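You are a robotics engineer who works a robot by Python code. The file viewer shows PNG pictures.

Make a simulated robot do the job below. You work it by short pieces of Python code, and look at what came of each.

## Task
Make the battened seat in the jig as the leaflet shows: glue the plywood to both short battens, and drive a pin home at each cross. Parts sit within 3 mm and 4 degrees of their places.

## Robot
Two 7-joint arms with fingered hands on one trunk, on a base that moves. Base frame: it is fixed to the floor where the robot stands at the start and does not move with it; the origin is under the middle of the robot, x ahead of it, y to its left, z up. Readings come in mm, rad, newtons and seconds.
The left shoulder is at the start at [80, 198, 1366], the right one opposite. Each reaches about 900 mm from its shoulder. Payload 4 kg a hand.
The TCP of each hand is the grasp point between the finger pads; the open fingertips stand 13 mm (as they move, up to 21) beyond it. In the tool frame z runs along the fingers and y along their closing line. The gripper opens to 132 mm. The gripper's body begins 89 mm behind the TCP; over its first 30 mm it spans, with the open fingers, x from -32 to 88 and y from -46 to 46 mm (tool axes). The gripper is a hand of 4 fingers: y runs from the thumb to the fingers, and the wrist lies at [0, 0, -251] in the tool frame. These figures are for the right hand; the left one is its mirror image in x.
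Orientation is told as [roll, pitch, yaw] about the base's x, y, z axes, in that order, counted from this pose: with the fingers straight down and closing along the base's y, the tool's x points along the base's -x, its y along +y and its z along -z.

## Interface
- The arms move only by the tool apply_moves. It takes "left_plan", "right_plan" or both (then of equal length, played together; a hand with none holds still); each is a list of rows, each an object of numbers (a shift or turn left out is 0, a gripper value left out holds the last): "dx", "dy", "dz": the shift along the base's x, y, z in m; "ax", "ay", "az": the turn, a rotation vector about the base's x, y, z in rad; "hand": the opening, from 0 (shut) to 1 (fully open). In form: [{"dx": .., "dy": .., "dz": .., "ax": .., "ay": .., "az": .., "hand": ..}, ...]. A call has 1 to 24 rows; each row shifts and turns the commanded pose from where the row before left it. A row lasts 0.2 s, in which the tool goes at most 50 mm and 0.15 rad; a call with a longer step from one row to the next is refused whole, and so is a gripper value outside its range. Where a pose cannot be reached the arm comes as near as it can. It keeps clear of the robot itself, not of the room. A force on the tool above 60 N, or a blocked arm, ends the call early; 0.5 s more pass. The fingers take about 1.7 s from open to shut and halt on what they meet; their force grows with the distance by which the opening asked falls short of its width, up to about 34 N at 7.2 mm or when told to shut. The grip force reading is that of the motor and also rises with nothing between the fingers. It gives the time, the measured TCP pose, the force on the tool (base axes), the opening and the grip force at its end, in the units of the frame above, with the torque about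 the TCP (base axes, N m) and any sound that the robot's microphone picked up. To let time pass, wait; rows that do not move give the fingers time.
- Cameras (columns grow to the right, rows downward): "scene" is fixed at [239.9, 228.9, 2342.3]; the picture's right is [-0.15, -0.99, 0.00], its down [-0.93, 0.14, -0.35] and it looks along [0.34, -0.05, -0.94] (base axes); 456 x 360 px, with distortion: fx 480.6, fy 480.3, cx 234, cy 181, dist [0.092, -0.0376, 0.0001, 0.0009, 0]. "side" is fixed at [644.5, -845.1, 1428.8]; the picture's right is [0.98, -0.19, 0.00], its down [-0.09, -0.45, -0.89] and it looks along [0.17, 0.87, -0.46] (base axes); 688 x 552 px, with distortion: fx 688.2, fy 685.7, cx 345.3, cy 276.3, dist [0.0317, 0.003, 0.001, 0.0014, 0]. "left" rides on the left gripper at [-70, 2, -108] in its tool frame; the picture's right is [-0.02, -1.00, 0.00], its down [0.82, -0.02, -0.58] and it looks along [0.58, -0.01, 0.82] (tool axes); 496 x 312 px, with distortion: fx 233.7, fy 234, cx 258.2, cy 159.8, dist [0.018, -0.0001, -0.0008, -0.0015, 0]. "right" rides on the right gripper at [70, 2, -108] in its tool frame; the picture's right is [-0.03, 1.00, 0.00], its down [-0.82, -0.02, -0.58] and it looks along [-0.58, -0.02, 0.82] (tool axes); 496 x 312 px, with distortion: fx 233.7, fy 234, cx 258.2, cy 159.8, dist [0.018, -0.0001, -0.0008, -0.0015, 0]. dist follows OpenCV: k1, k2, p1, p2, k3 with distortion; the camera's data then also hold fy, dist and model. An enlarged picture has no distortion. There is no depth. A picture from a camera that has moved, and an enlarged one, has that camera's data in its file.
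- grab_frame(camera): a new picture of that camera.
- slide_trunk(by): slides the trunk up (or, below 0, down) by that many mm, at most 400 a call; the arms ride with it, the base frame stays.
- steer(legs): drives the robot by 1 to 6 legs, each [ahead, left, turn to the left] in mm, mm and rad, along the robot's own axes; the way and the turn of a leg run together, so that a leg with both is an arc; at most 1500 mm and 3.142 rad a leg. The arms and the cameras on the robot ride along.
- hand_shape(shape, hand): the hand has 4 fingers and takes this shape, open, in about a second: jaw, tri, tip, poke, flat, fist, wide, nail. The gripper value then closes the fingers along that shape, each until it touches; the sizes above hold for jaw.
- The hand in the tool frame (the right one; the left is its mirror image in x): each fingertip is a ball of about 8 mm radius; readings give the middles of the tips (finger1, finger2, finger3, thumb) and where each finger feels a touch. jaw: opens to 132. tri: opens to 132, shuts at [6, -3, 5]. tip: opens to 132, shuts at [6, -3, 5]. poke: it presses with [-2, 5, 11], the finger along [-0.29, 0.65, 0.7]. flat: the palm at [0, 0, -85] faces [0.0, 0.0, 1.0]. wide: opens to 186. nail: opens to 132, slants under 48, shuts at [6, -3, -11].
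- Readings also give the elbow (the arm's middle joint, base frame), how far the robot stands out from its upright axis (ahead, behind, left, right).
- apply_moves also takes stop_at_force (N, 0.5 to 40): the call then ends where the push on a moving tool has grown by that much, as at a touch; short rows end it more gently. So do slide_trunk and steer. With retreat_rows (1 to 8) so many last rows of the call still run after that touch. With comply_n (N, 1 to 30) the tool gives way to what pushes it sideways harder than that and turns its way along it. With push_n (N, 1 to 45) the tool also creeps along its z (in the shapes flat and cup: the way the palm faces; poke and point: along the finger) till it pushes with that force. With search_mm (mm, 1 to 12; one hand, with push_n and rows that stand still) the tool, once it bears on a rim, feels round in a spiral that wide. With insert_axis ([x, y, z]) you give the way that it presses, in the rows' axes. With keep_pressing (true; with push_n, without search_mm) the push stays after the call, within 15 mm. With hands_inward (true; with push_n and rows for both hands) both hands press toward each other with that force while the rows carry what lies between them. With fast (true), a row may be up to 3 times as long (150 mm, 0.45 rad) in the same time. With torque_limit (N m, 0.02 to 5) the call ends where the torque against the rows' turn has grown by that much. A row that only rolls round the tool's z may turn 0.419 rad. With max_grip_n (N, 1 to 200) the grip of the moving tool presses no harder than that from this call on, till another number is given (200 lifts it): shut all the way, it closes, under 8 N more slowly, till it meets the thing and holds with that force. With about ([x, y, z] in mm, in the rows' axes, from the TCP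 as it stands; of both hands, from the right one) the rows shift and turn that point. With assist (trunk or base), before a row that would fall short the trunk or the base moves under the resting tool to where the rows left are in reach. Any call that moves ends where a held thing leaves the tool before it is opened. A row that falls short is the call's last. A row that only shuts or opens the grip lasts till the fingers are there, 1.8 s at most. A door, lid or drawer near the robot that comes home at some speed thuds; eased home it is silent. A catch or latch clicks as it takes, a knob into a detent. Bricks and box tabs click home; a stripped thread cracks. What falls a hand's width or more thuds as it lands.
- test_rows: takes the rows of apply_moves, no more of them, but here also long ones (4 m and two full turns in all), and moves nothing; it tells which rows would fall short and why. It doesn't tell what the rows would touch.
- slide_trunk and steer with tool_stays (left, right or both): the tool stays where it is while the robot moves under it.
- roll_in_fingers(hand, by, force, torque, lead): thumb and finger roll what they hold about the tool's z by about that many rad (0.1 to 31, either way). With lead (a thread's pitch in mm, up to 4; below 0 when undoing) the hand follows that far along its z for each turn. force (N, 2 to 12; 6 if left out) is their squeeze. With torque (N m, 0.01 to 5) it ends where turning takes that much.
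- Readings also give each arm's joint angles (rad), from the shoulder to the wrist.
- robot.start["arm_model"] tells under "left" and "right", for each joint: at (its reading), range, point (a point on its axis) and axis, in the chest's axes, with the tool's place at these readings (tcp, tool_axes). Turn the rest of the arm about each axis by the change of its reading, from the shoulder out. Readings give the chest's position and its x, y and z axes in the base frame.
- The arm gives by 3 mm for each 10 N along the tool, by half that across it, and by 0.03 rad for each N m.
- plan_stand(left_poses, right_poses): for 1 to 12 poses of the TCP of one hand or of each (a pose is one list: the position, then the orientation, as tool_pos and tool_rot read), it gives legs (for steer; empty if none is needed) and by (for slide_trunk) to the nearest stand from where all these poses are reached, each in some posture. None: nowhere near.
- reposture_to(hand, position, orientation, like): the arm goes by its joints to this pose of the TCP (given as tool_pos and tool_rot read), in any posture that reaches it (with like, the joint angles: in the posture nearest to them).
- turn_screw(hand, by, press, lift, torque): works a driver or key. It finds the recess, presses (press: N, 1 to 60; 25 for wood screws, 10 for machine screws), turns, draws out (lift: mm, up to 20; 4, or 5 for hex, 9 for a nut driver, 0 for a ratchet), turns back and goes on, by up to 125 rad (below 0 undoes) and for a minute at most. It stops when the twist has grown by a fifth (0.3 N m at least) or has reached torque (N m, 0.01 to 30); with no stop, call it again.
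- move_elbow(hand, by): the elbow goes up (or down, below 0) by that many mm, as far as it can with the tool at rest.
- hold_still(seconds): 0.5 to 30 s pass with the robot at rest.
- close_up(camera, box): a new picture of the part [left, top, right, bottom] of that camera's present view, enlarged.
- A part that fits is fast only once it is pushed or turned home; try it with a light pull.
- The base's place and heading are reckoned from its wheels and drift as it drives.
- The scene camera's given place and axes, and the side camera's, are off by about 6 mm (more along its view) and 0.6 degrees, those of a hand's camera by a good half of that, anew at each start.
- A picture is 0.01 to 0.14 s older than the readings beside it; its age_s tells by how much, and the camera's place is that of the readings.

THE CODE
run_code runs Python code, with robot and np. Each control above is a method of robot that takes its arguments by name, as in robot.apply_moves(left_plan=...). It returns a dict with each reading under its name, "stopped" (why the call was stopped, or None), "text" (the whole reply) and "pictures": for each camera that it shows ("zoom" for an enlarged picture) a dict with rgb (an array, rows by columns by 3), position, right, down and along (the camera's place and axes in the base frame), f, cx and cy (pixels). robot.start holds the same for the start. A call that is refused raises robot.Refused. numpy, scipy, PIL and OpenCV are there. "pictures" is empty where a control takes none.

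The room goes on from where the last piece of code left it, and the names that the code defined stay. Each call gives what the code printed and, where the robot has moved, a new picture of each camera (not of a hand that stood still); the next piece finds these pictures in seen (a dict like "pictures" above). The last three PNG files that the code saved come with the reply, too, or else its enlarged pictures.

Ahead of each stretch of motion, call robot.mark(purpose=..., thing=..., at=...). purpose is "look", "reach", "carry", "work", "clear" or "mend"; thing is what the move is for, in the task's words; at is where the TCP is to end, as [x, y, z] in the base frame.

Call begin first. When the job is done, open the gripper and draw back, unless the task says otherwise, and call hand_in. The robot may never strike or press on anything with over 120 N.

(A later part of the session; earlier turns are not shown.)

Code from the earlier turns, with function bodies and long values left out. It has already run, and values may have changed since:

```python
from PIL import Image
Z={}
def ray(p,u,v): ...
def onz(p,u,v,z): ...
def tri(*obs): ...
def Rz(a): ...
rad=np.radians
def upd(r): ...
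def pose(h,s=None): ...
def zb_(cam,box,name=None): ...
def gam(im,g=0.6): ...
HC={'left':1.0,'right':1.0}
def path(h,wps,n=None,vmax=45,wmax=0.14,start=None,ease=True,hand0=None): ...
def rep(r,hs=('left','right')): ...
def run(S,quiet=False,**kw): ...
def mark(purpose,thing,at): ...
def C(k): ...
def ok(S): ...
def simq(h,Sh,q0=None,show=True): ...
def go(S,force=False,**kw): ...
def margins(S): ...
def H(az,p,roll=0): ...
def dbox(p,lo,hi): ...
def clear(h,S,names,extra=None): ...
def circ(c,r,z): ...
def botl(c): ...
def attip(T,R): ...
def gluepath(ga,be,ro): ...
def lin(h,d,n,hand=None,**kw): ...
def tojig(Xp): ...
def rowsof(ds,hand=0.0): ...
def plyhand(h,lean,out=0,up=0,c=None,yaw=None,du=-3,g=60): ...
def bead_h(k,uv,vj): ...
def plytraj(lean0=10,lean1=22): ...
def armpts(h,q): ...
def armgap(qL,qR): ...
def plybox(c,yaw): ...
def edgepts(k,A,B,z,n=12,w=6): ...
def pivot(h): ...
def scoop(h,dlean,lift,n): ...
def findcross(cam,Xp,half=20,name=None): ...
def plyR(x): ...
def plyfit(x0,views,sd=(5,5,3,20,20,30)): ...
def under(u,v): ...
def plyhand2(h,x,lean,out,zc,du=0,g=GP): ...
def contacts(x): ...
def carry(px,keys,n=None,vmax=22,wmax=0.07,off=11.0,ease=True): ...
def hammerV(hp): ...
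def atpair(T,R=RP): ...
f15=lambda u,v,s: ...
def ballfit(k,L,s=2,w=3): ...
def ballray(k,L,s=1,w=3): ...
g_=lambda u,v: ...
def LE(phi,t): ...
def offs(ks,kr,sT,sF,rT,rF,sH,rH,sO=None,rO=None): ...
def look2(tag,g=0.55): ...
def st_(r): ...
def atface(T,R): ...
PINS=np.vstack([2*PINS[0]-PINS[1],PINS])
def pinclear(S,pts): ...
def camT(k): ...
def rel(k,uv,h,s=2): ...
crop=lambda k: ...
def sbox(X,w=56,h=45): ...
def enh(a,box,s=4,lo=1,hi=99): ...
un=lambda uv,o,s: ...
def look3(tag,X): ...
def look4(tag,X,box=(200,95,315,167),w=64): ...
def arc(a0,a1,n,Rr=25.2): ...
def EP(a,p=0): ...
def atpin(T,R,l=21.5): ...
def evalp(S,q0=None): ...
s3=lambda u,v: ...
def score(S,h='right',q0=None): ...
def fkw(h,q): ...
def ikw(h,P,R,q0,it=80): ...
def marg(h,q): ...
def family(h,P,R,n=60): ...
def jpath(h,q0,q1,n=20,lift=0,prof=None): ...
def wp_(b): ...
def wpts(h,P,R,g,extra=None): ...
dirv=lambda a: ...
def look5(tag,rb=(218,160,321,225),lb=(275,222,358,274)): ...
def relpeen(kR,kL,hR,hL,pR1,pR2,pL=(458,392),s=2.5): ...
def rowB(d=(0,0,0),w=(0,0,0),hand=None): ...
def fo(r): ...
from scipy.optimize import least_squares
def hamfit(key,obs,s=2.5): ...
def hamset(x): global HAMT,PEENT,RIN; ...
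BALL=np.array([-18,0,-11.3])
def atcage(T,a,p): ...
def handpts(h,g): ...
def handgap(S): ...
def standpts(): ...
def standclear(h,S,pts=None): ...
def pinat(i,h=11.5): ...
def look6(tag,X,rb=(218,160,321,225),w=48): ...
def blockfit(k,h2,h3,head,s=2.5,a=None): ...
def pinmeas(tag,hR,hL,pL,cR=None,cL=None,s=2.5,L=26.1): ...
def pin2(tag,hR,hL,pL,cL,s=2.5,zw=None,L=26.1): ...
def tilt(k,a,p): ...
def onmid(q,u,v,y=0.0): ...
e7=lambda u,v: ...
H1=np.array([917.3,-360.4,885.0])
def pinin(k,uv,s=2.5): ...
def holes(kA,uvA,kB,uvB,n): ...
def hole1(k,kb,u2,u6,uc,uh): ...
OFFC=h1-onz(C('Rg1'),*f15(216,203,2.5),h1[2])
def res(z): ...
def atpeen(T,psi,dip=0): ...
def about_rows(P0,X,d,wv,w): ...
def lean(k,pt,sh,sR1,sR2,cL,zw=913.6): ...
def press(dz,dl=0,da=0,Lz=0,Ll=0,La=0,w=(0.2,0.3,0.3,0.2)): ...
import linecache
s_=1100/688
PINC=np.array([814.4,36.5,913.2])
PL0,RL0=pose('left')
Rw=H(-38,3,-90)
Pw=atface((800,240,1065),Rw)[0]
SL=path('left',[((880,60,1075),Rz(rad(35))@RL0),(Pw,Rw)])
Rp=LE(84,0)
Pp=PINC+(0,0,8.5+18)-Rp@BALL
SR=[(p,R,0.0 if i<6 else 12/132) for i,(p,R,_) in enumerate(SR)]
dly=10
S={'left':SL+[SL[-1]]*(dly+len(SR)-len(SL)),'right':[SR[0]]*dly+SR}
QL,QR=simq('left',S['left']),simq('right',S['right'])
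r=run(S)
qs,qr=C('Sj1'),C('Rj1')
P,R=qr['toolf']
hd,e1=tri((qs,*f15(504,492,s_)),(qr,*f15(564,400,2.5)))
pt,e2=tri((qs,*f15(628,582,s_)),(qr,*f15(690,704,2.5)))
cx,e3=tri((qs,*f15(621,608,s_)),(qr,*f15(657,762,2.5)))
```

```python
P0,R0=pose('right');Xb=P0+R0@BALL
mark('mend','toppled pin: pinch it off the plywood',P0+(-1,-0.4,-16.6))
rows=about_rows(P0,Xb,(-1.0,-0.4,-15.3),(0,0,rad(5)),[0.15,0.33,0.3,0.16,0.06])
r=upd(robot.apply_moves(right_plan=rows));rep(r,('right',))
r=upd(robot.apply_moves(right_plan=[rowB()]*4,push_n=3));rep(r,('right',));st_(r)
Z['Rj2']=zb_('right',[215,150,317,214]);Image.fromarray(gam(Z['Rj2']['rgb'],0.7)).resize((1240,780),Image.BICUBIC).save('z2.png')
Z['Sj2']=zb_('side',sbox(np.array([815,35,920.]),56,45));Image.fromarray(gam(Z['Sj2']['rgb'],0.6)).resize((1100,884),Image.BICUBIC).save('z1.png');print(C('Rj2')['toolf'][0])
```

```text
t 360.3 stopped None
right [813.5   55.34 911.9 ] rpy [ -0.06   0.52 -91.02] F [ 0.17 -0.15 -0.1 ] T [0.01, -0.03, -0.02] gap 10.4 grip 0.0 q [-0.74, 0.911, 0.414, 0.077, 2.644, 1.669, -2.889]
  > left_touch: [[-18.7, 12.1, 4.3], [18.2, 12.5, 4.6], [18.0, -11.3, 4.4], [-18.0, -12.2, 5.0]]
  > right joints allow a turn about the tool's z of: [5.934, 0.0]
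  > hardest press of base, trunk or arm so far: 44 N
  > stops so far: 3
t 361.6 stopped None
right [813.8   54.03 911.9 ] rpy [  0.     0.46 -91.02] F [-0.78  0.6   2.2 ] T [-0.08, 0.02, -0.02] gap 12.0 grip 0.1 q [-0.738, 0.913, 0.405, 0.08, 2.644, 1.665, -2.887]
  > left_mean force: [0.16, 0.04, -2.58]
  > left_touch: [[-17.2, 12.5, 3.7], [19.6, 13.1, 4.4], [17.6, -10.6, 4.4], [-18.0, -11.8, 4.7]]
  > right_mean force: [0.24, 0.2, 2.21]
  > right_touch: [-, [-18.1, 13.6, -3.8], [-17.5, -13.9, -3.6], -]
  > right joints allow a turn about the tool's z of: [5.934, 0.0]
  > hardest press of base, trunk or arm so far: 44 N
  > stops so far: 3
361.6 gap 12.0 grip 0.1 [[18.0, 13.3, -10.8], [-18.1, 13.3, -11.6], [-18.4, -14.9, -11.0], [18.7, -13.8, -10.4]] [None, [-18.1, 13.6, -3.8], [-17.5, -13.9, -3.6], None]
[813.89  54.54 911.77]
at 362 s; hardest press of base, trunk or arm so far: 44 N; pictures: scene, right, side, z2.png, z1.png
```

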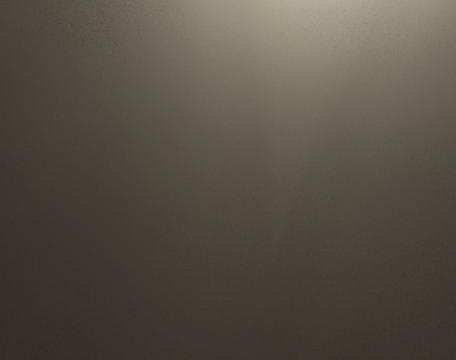

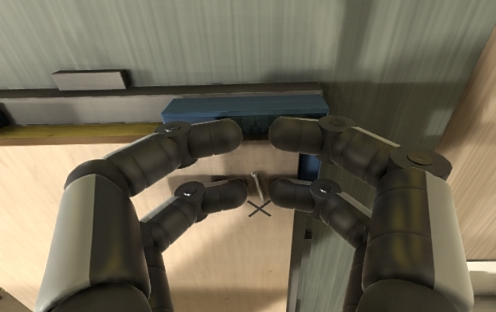

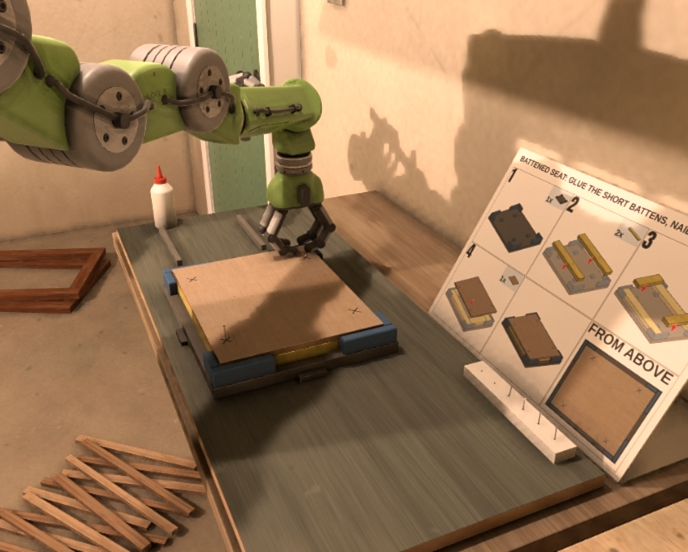

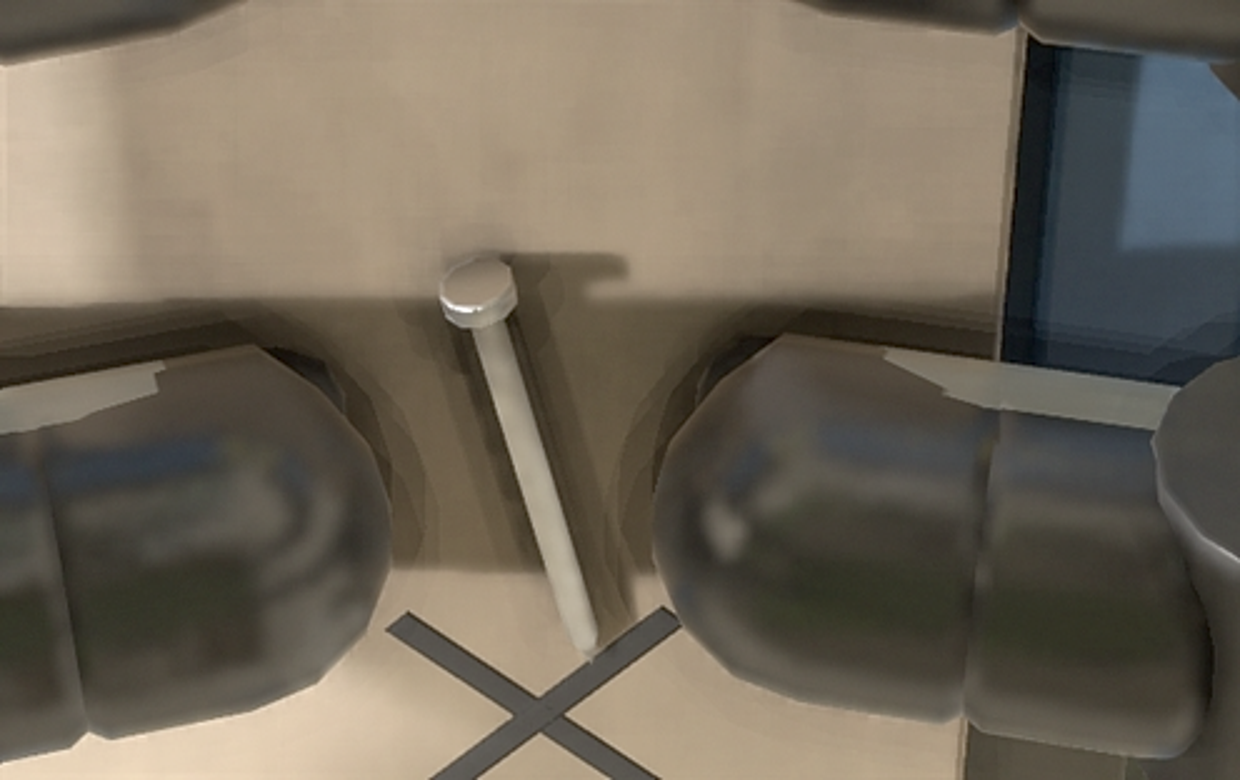

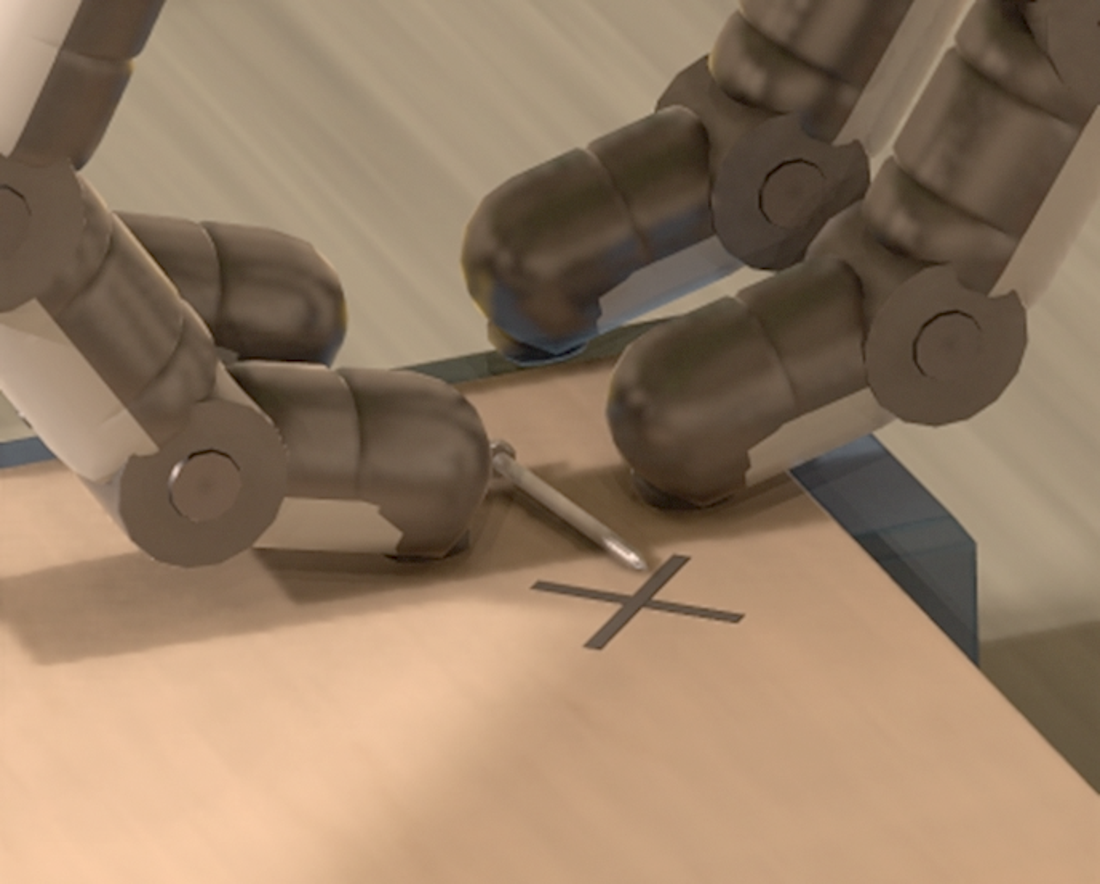

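```python
r=upd(robot.apply_moves(right_plan=[rowB(hand=0.0),rowB(),rowB()],max_grip_n=6,push_n=3));HC['right']=0;st_(r);print(r.get('right_mean force'))
Z['Rj3']=zb_('right',[215,150,317,214]);Image.fromarray(gam(Z['Rj3']['rgb'],0.7)).resize((1240,780),Image.BICUBIC).save('z2.png')
Z['Sj3']=zb_('side',sbox(np.array([815,35,920.]),56,45));Image.fromarray(gam(Z['Sj3']['rgb'],0.6)).resize((1100,884),Image.BICUBIC).save('z1.png');print(C('Rj3')['toolf'][0])
```

```text
363.0 gap 0.2 grip 4.9 [[18.5, 6.3, -11.0], [-17.6, 6.3, -10.4], [-18.7, -6.3, -11.4], [19.7, -6.5, -11.0]] [None, [-19.7, 1.4, -4.8], [-18.8, -1.0, -5.0], None]
[0.32, -0.32, 3.04]
[813.62  54.29 911.98]
at 363 s; hardest press of base, trunk or arm so far: 44 N; pictures: scene, right, side, z2.png, z1.png
```

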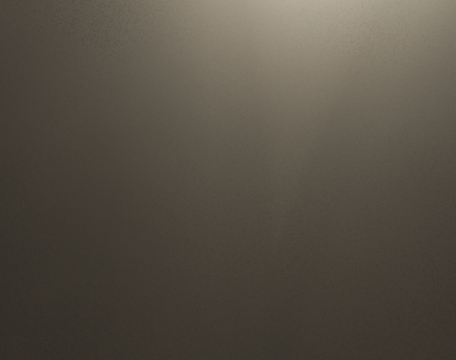

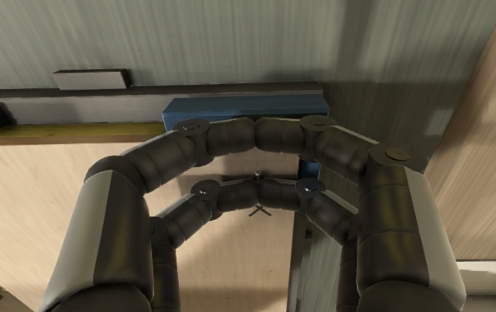

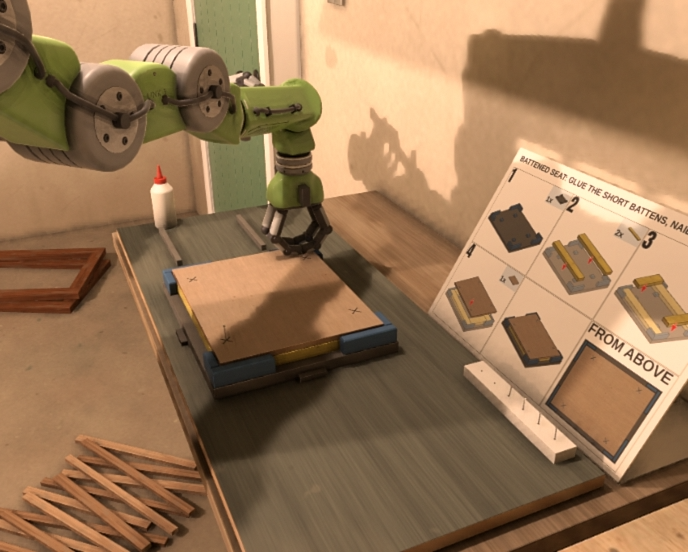

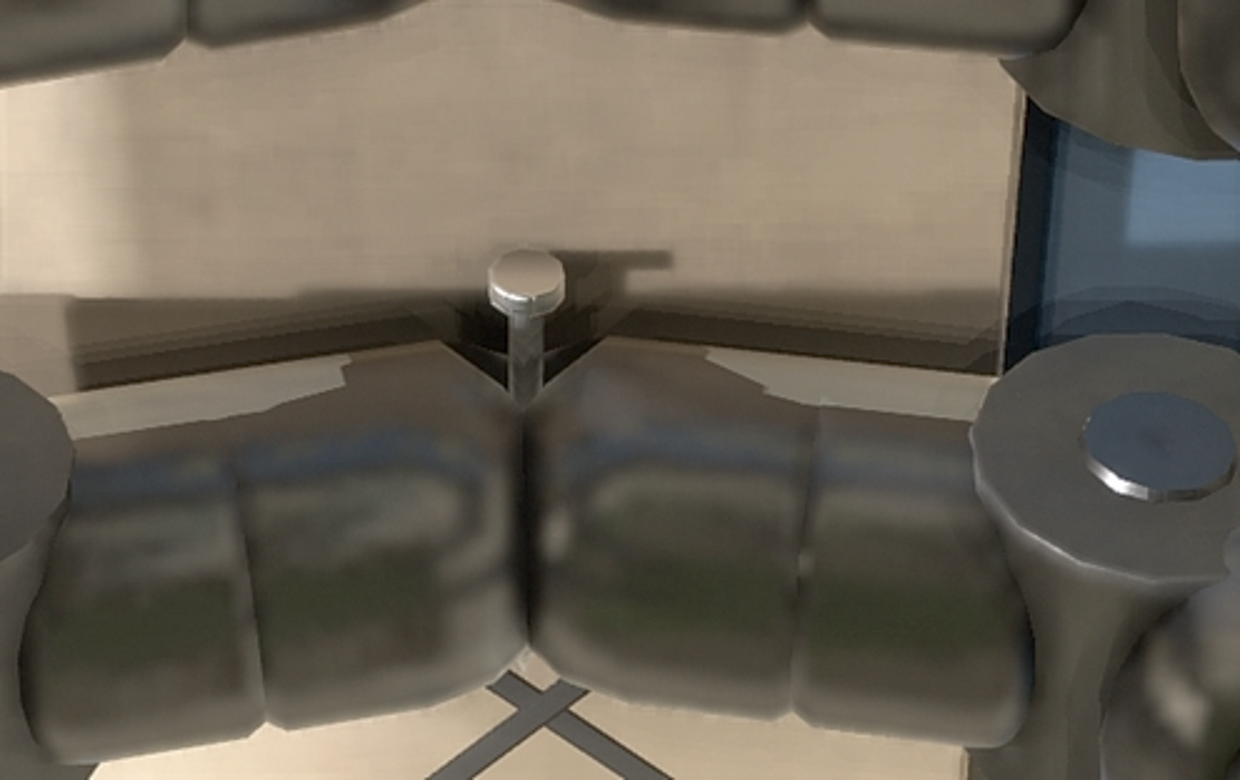

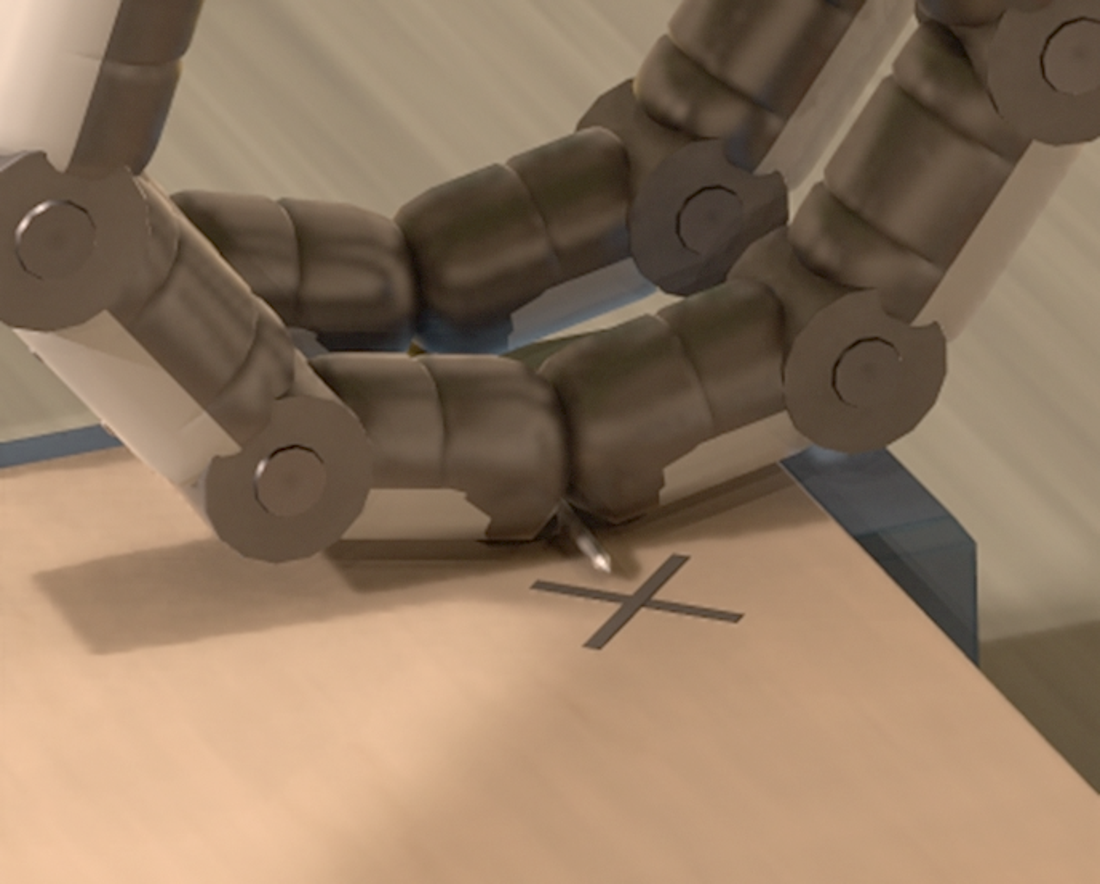

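```python
P0=pose('right')[0];mark('mend','toppled pin: lift it and carry it to its block for a new grip',P0+(0,-2,14))
r=upd(robot.apply_moves(right_plan=rowsof([(0,0,2.5),(0,0,5),(0,-1,5),(0,-1,2.5)],hand=None)));st_(r)
Z['Rj4']=zb_('right',[215,150,317,214]);Image.fromarray(gam(Z['Rj4']['rgb'],0.7)).resize((1240,780),Image.BICUBIC).save('z2.png')
Z['Sj4']=zb_('side',sbox(np.array([815,35,930.]),56,45));Image.fromarray(gam(Z['Sj4']['rgb'],0.6)).resize((1100,884),Image.BICUBIC).save('z1.png');print(C('Rj4')['toolf'][0])
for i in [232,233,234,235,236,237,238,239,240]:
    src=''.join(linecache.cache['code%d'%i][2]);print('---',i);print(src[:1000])
```

```text
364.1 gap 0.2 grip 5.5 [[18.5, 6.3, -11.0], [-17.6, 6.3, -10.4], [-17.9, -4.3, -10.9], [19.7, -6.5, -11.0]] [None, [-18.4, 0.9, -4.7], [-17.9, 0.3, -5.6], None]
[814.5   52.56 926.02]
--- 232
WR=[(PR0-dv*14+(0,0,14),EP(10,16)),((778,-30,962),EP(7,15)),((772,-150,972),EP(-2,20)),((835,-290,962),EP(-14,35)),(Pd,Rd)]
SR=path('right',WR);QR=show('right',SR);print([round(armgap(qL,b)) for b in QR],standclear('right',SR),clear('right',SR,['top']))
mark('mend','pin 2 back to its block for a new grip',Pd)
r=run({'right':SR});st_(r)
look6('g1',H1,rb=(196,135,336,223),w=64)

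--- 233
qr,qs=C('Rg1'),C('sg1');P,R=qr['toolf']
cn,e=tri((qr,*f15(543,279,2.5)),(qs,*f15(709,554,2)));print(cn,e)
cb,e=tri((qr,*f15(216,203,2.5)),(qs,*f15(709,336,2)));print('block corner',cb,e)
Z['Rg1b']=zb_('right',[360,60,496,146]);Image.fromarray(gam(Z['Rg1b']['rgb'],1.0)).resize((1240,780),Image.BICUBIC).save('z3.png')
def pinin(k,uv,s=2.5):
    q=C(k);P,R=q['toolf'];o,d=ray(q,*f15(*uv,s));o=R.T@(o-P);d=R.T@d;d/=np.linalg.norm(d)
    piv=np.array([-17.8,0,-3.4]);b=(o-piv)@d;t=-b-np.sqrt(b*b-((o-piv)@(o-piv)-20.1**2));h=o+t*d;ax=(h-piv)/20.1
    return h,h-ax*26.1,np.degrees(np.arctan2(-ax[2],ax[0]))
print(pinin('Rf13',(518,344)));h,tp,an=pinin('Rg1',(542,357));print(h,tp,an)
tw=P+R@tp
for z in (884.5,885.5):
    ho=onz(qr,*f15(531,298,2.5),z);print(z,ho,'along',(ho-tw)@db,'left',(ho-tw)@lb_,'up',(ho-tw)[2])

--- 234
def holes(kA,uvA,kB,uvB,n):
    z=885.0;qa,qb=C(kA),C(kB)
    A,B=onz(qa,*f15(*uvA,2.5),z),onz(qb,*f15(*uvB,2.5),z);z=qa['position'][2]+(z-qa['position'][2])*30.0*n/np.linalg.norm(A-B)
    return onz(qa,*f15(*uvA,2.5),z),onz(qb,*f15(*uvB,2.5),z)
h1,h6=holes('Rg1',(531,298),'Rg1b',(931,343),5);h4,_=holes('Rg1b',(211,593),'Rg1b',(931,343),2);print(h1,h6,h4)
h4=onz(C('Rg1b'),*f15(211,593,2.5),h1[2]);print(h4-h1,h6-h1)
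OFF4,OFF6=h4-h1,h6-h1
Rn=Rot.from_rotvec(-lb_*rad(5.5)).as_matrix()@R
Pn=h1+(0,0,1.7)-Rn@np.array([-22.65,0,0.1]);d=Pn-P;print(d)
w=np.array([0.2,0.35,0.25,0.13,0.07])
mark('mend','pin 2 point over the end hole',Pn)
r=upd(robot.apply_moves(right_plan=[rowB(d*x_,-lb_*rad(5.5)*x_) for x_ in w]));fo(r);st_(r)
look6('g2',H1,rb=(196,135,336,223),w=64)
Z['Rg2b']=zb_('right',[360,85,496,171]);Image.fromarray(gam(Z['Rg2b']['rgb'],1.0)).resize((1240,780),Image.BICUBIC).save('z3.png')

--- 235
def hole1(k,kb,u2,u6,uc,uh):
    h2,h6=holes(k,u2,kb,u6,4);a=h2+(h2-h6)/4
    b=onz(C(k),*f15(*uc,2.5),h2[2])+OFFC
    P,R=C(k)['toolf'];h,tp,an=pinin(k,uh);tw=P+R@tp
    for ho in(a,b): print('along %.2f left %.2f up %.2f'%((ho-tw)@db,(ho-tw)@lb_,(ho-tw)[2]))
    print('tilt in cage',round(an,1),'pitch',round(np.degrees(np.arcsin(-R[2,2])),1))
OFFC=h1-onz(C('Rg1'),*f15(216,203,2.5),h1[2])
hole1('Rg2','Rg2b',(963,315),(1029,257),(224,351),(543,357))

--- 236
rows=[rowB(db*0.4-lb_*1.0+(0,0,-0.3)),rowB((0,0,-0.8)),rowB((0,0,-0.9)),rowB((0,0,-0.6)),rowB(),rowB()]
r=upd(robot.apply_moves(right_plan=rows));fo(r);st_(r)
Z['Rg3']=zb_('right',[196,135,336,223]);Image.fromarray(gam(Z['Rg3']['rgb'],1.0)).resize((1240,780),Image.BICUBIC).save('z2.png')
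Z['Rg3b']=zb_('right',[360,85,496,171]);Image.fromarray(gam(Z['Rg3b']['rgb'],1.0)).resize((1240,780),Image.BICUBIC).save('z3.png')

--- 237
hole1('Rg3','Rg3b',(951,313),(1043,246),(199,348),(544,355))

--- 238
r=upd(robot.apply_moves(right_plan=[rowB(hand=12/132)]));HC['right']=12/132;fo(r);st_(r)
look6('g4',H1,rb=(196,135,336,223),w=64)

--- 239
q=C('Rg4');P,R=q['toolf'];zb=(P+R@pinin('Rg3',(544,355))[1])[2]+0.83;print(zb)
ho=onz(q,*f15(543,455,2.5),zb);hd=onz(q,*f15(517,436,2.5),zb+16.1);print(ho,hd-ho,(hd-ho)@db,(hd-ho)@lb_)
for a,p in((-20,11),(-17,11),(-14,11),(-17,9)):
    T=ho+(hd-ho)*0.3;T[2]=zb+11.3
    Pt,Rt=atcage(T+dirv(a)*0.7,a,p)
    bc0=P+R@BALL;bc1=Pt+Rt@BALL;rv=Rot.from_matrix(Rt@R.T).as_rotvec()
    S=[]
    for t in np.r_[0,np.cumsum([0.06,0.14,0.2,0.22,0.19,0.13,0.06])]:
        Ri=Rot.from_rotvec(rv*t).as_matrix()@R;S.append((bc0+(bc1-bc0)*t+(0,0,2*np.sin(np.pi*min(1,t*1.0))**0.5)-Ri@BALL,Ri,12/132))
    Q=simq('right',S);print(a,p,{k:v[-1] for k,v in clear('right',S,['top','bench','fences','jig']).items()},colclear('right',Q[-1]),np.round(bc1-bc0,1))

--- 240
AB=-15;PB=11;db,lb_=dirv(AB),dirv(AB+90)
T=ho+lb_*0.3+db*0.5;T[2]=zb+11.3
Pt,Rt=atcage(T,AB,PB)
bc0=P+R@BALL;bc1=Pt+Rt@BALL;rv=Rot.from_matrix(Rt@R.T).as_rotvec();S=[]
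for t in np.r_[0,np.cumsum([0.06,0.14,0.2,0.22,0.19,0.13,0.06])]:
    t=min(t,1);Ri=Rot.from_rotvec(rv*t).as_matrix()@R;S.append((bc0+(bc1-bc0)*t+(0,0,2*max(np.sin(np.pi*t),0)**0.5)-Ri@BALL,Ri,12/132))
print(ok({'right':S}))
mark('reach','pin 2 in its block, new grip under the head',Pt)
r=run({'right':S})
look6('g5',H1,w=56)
at 364 s; hardest press of base, trunk or arm so far: 44 N; pictures: scene, right, side, z2.png, z1.png
```

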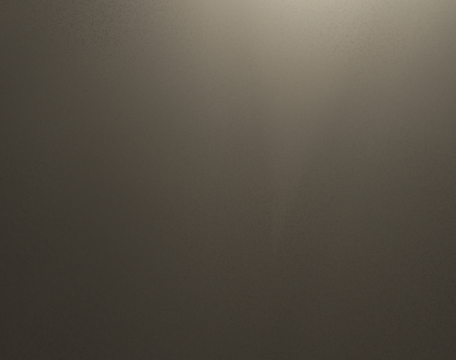

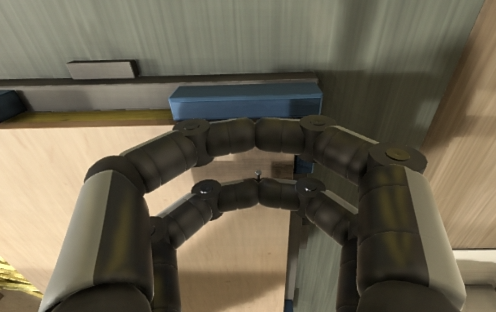

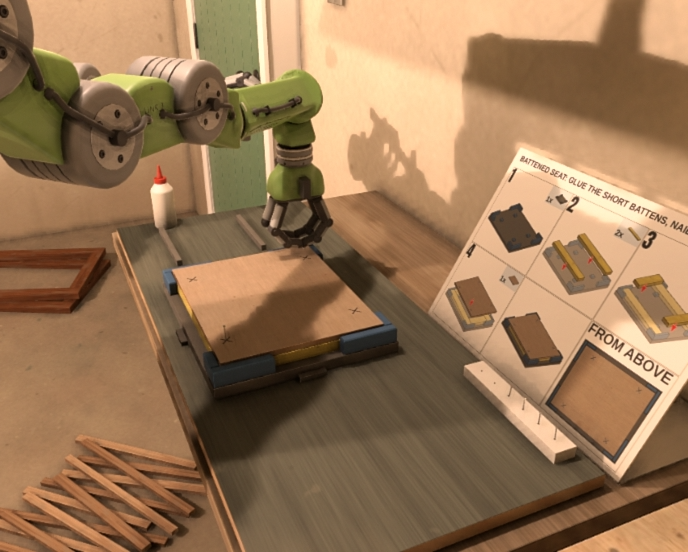

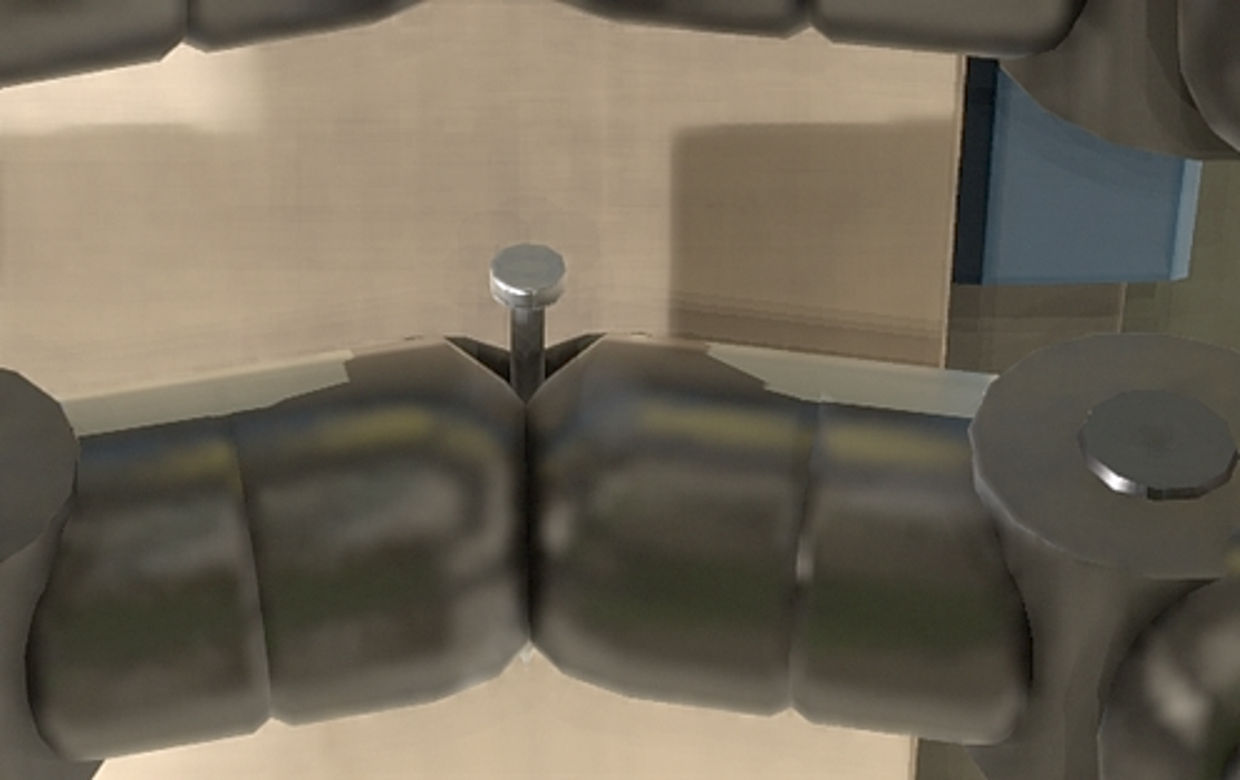

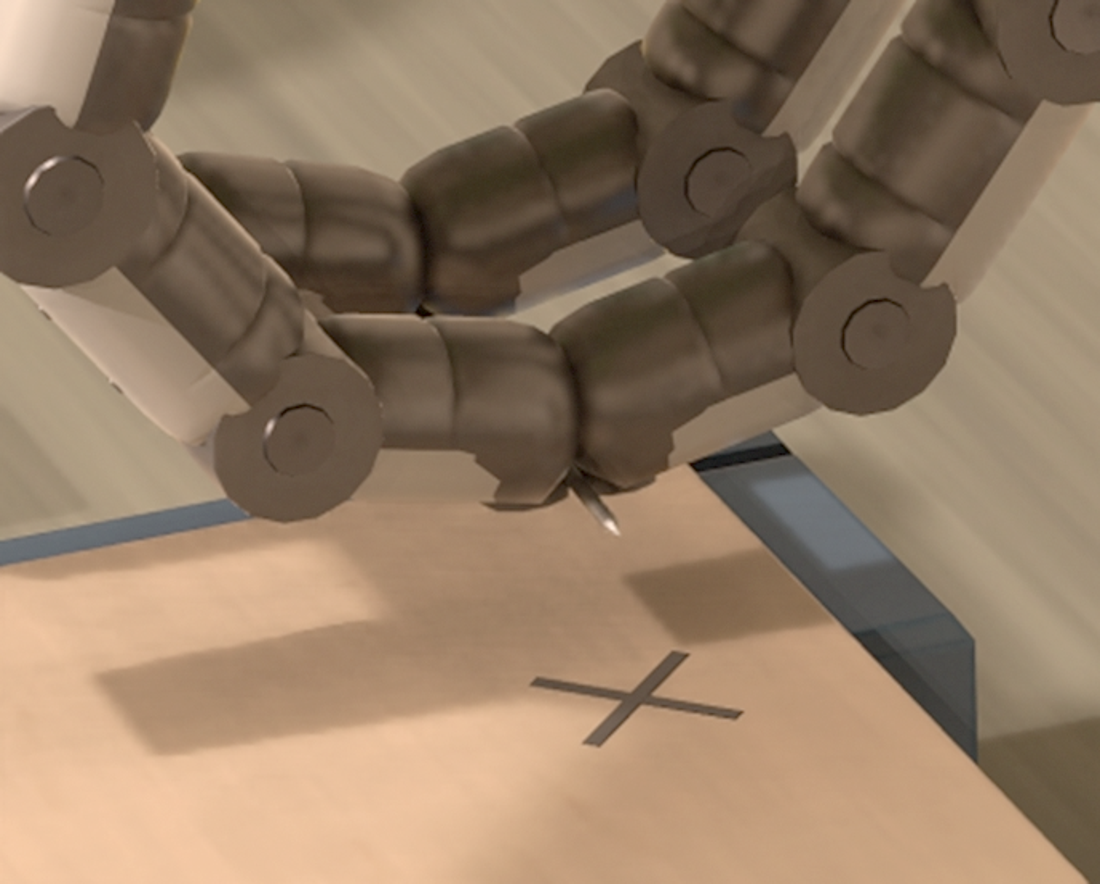

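```python
qs,qr=C('Sj4'),C('Rj4');P,R=qr['toolf']
pt,e=tri((qs,*f15(620,536,s_)),(qr,*f15(527,663,2.5)));print('point',R.T@(pt-P),e)
def pinfit(k,uh,up,s=2.5):
    q=C(k);P,R=q['toolf'];o,d1=ray(q,*f15(*uh,s));o,d2=ray(q,*f15(*up,s));o=R.T@(o-P);d1=R.T@d1;d2=R.T@d2
    def res(t):
        h,p=o+t[0]*d1,o+t[1]*d2;f=(-18-h[0])/(p[0]-h[0]);return [np.linalg.norm(h-p)-26.1,(h+(p-h)*f)[2]+3.9]
    t=least_squares(res,[130,145]).x;h,p=o+t[0]*d1,o+t[1]*d2
    print('head',np.round(h,2),'point',np.round(p,2),'tilt',round(np.degrees(np.arctan2(p[2]-h[2],h[0]-p[0])),1));return h,p
hT,pT=pinfit('Rj4',(527,267),(527,663))
print(H1,PINS,OFFC)
AB,PB=-18,10;db,lb_=dirv(AB),dirv(AB+90)
Rd=EP(AB,PB);Pd=np.array([917.3,-359.3,885+7])-Rd@pT
PR0,RR0=pose('right')
WR=[(PR0+(-8,-25,40),LE(65,-12)),((800,-90,985),LE(20,-45)),((845,-280,965),EP(-12,26)),(Pd,Rd)]
SR=path('right',WR);S={'right':SR};print(len(SR),Pd,margins(S),standclear('right',SR),clear('right',SR,['top','leaflet','bench','jig']),ok(S))
```

```text
point [-35.48   0.05  -2.5 ] [0.2, 0.2]
head [-8.33  0.51 -4.17] point [-34.41  -0.13  -3.45] tilt 1.6
[ 917.3 -360.4  885. ] [[ 916.79 -360.26  884.5 ]
 [ 916.02 -390.18  884.5 ]
 [ 915.26 -420.09  884.5 ]
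 [ 914.43 -450.15  884.5 ]
 [ 913.55 -480.2   884.5 ]
 [ 912.76 -510.15  884.5 ]] [-15.32 -19.56   0.  ]
right end [-0.2, -0.27, 0.51, 1.21, 1.56, 0.59, -0.21] min [-0.73, -0.75, 0.47, 0.16, 1.56, 0.59, -2.94] max [-0.2, 0.85, 1.28, 1.43, 2.64, 1.88, -0.21] err 0.001
  column clearance 48
21 [ 926.17 -362.32  925.29] True [249 248 246 244 241 226 209 193 176 159 143 126 111  97  91  97  94  75  66  70  76] {'top': array([15, 22, 33, 44, 51, 54, 56, 58, 59, 60, 60, 59, 57, 53, 48, 41, 35, 32, 40, 29, 21]), 'leaflet': array([944, 944, 944, 944, 944, 944, 944, 944, 944, 341, 189, 188, 183, 179, 170, 158, 141, 114,  78,  51,  37]), 'bench': array([ 59,  65,  76,  88,  95,  98, 100, 102, 103, 104, 104, 103, 101,  97,  91,  85,  78,  66,  48,  29,  20]), 'jig': array([18, 24, 35, 46, 54, 57, 59, 61, 62, 63, 62, 62, 60, 56, 50, 44, 37, 31, 26, 24, 14])} True
at 364 s; hardest press of base, trunk or arm so far: 44 N; pictures: scene, side
```

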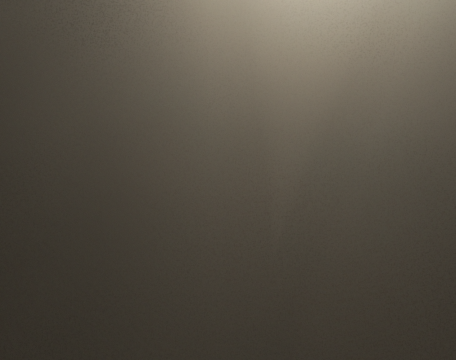

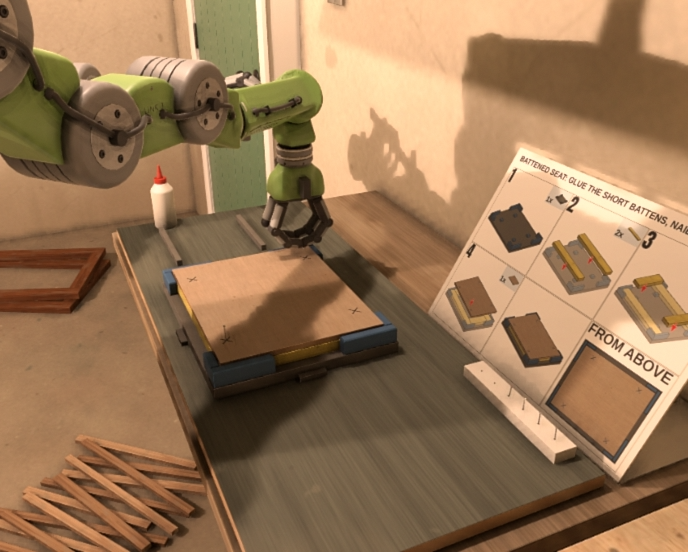

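```python
AB,PB=-21,10;db,lb_=dirv(AB),dirv(AB+90)
pT=np.array([-34.8,0,-3.1]);Rd=EP(AB,PB);Pd=np.array([917.3,-359.6,885+6])-Rd@pT
WR=[(PR0+(-8,-25,40),LE(65,-12)),((800,-90,985),LE(20,-45)),((845,-280,965),EP(-14,26)),(Pd,Rd)]
SR=path('right',WR);S={'right':SR}
print(clear('right',[(Pd-(0,0,10),Rd,0)],['top','leaflet','bench','jig','fences']))
mark('mend','toppled pin back to its block for a new grip',Pd)
r=go(S);st_(r)
look6('j5',H1,rb=(196,150,336,238),w=64)
Z['Rj5b']=zb_('right',[360,110,496,196]);Image.fromarray(gam(Z['Rj5b']['rgb'],1.0)).resize((1240,780),Image.BICUBIC).save('z3.png')
```

```text
{'top': array([6]), 'leaflet': array([31]), 'bench': array([9]), 'jig': array([-1]), 'fences': array([9])}
right end [-0.23, -0.26, 0.54, 1.17, 1.51, 0.69, -0.2] min [-0.73, -0.74, 0.47, 0.16, 1.51, 0.69, -2.94] max [-0.23, 0.85, 1.28, 1.42, 2.64, 1.88, -0.2] err 0.001
  column clearance 51
t 369.3 stopped None
right [ 925.31 -364.61  924.2 ] rpy [  1.78  79.64 161.03] F [-0.19 -0.36  0.2 ] T [-0.02, 0.01, -0.06] gap 0.2 grip 5.8 q [-0.232, -0.201, 0.387, 1.267, 1.543, 0.686, -0.239]
  > left_touch: [[-17.6, 11.5, 4.2], [18.2, 12.8, 3.1], [18.4, -10.6, 4.3], [-18.8, -12.1, 5.6]]
  > right joints allow a turn about the tool's z of: [3.316, -3.316]
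  > hardest press of base, trunk or arm so far: 44 N
  > stops so far: 3
369.3 gap 0.2 grip 5.8 [[18.5, 6.3, -11.0], [-17.6, 6.3, -10.4], [-17.9, -4.3, -10.9], [19.7, -6.5, -11.0]] None
[ 925.32 -364.18  924.28]
at 369 s; hardest press of base, trunk or arm so far: 44 N; pictures: scene, right, side, z2.png, z1.png, z3.png
```

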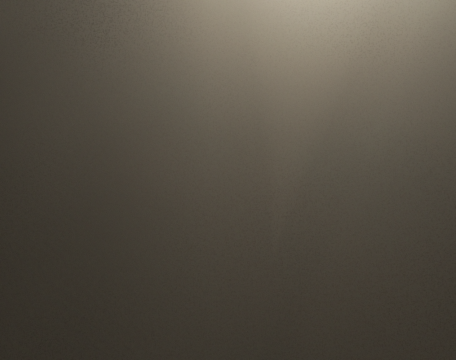

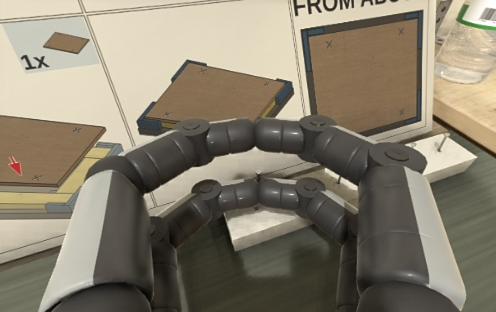

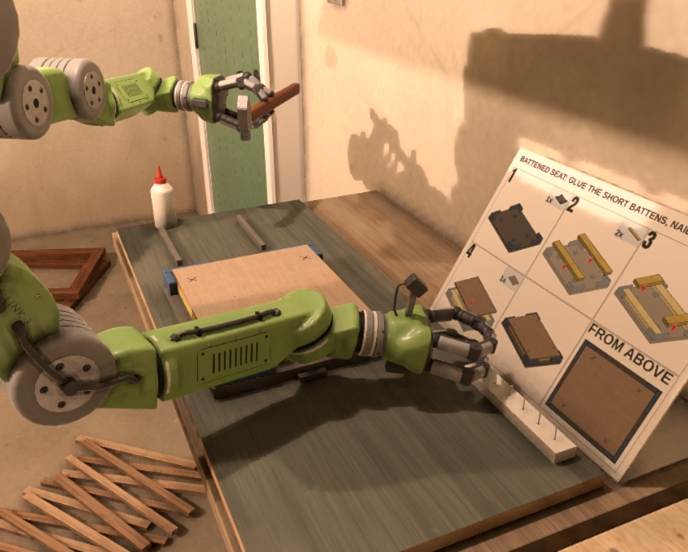

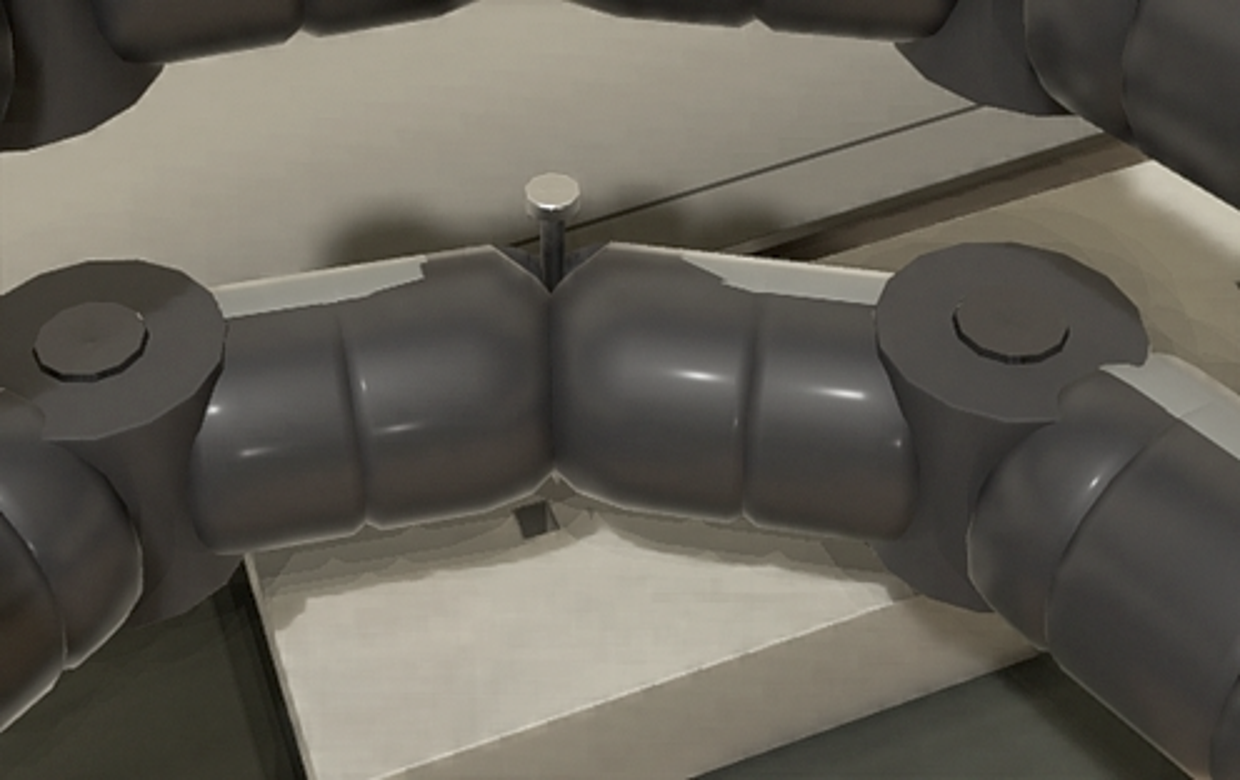

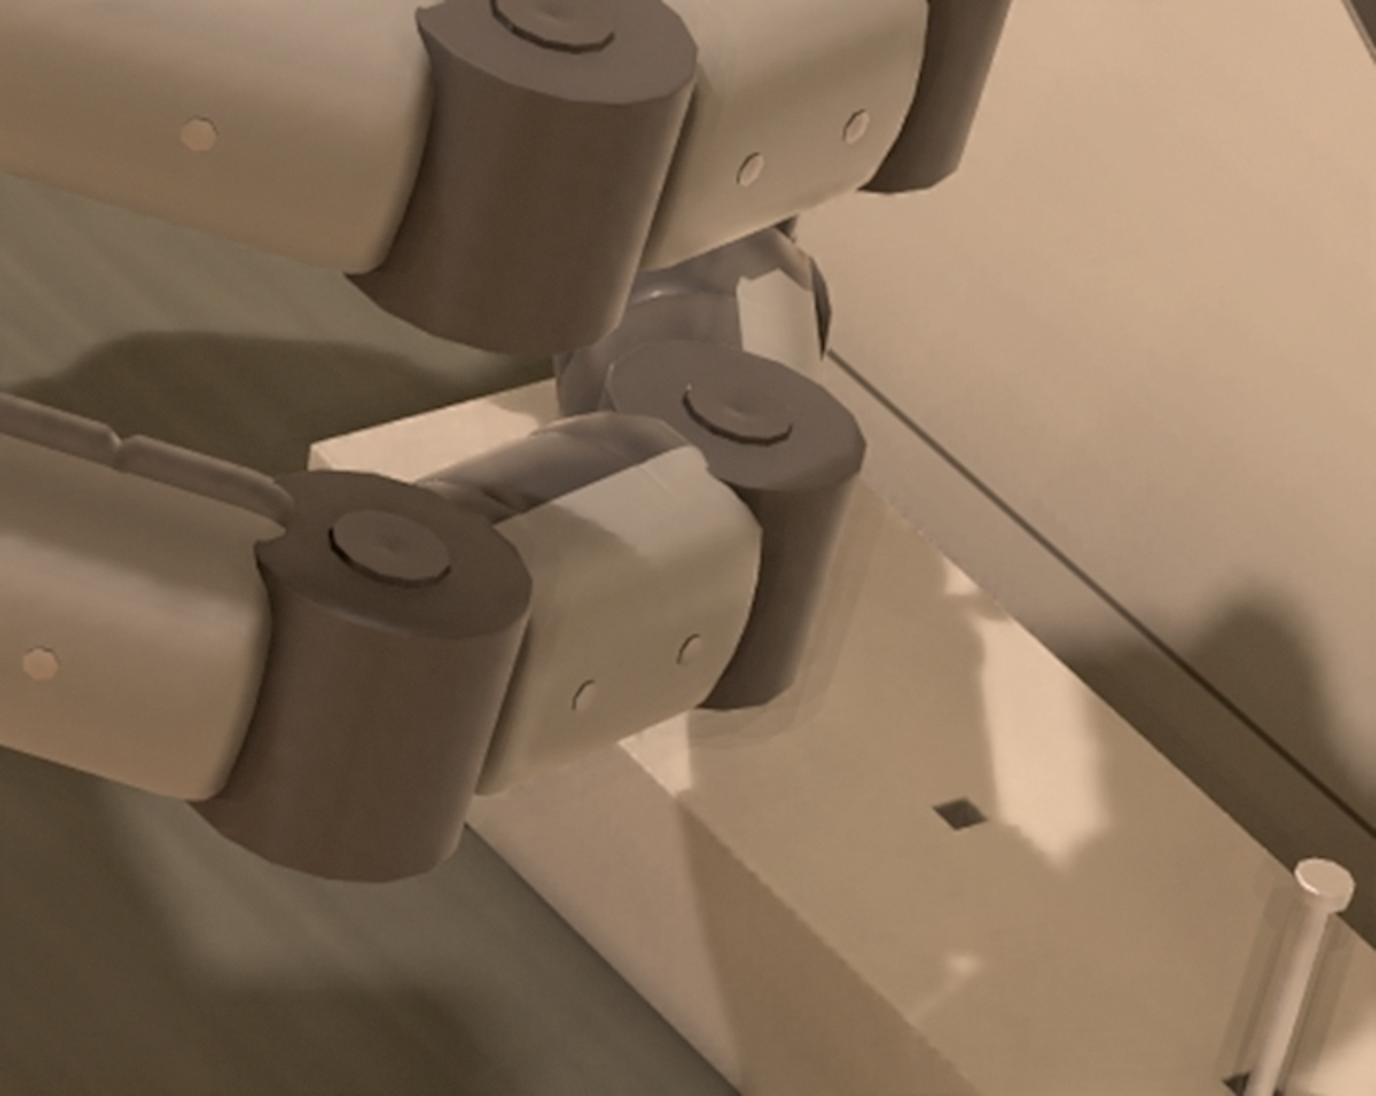

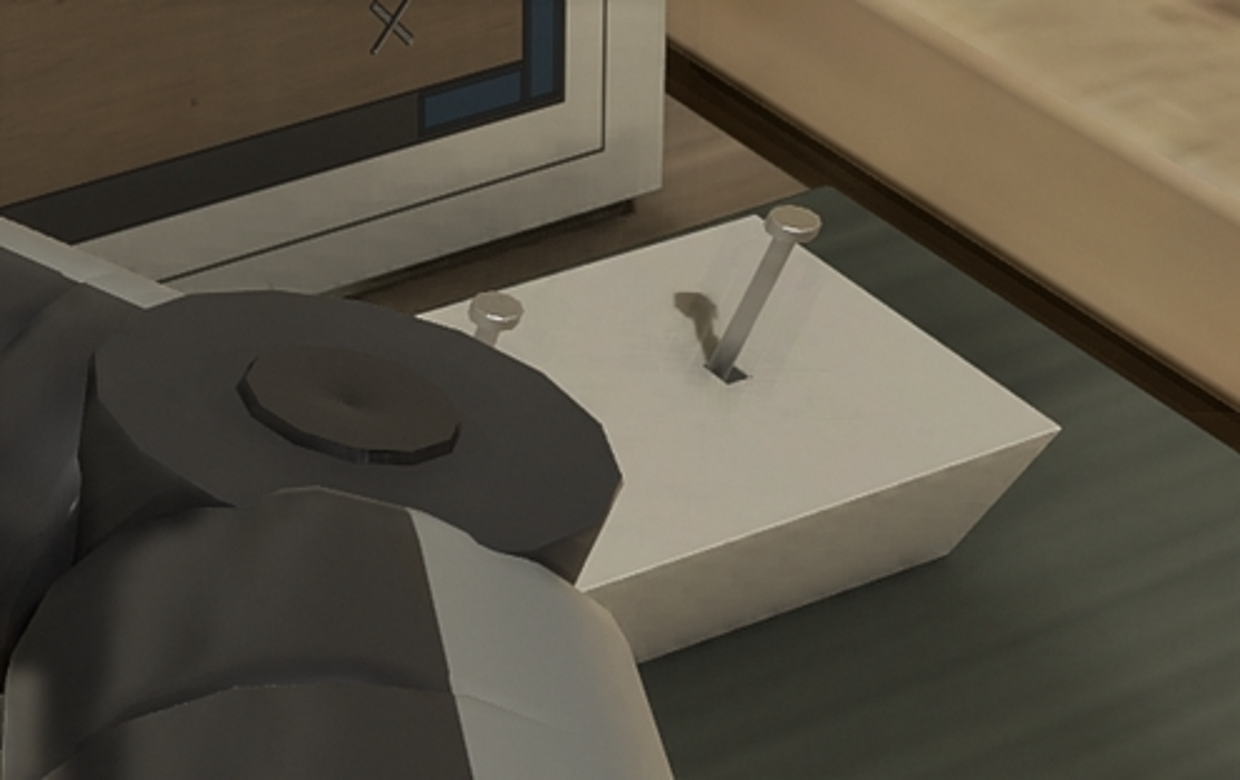

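```python
h1,h6=holes('Rj5',(535,520),'Rj5b',(728,373),5);print(h1,h6)
hT,pT2=pinfit('Rj5',(553,190),(555,485))
P,R=C('Rj5')['toolf']
for p_ in (pT2,):
    tw=P+R@p_;d=h1-tw;print('along %.2f left %.2f up %.2f'%(d@db,d@lb_,d[2]))
# same with the point 1 mm farther along its ray
o,dd=ray(C('Rj5'),*f15(555,485,2.5));dd/=np.linalg.norm(dd);d=h1-(tw+dd*1.0);print('along %.2f left %.2f up %.2f'%(d@db,d@lb_,d[2]))
```

```text
[ 917.03 -359.7   885.98] [ 912.85 -509.64  885.98]
head [-8.18  0.56 -3.95] point [-34.28   0.07  -3.82] tilt 0.3
along 0.58 left 1.52 up -5.27
along 0.03 left 1.51 up -4.44
at 369 s; hardest press of base, trunk or arm so far: 44 N; pictures: none, as the robot has not moved
```

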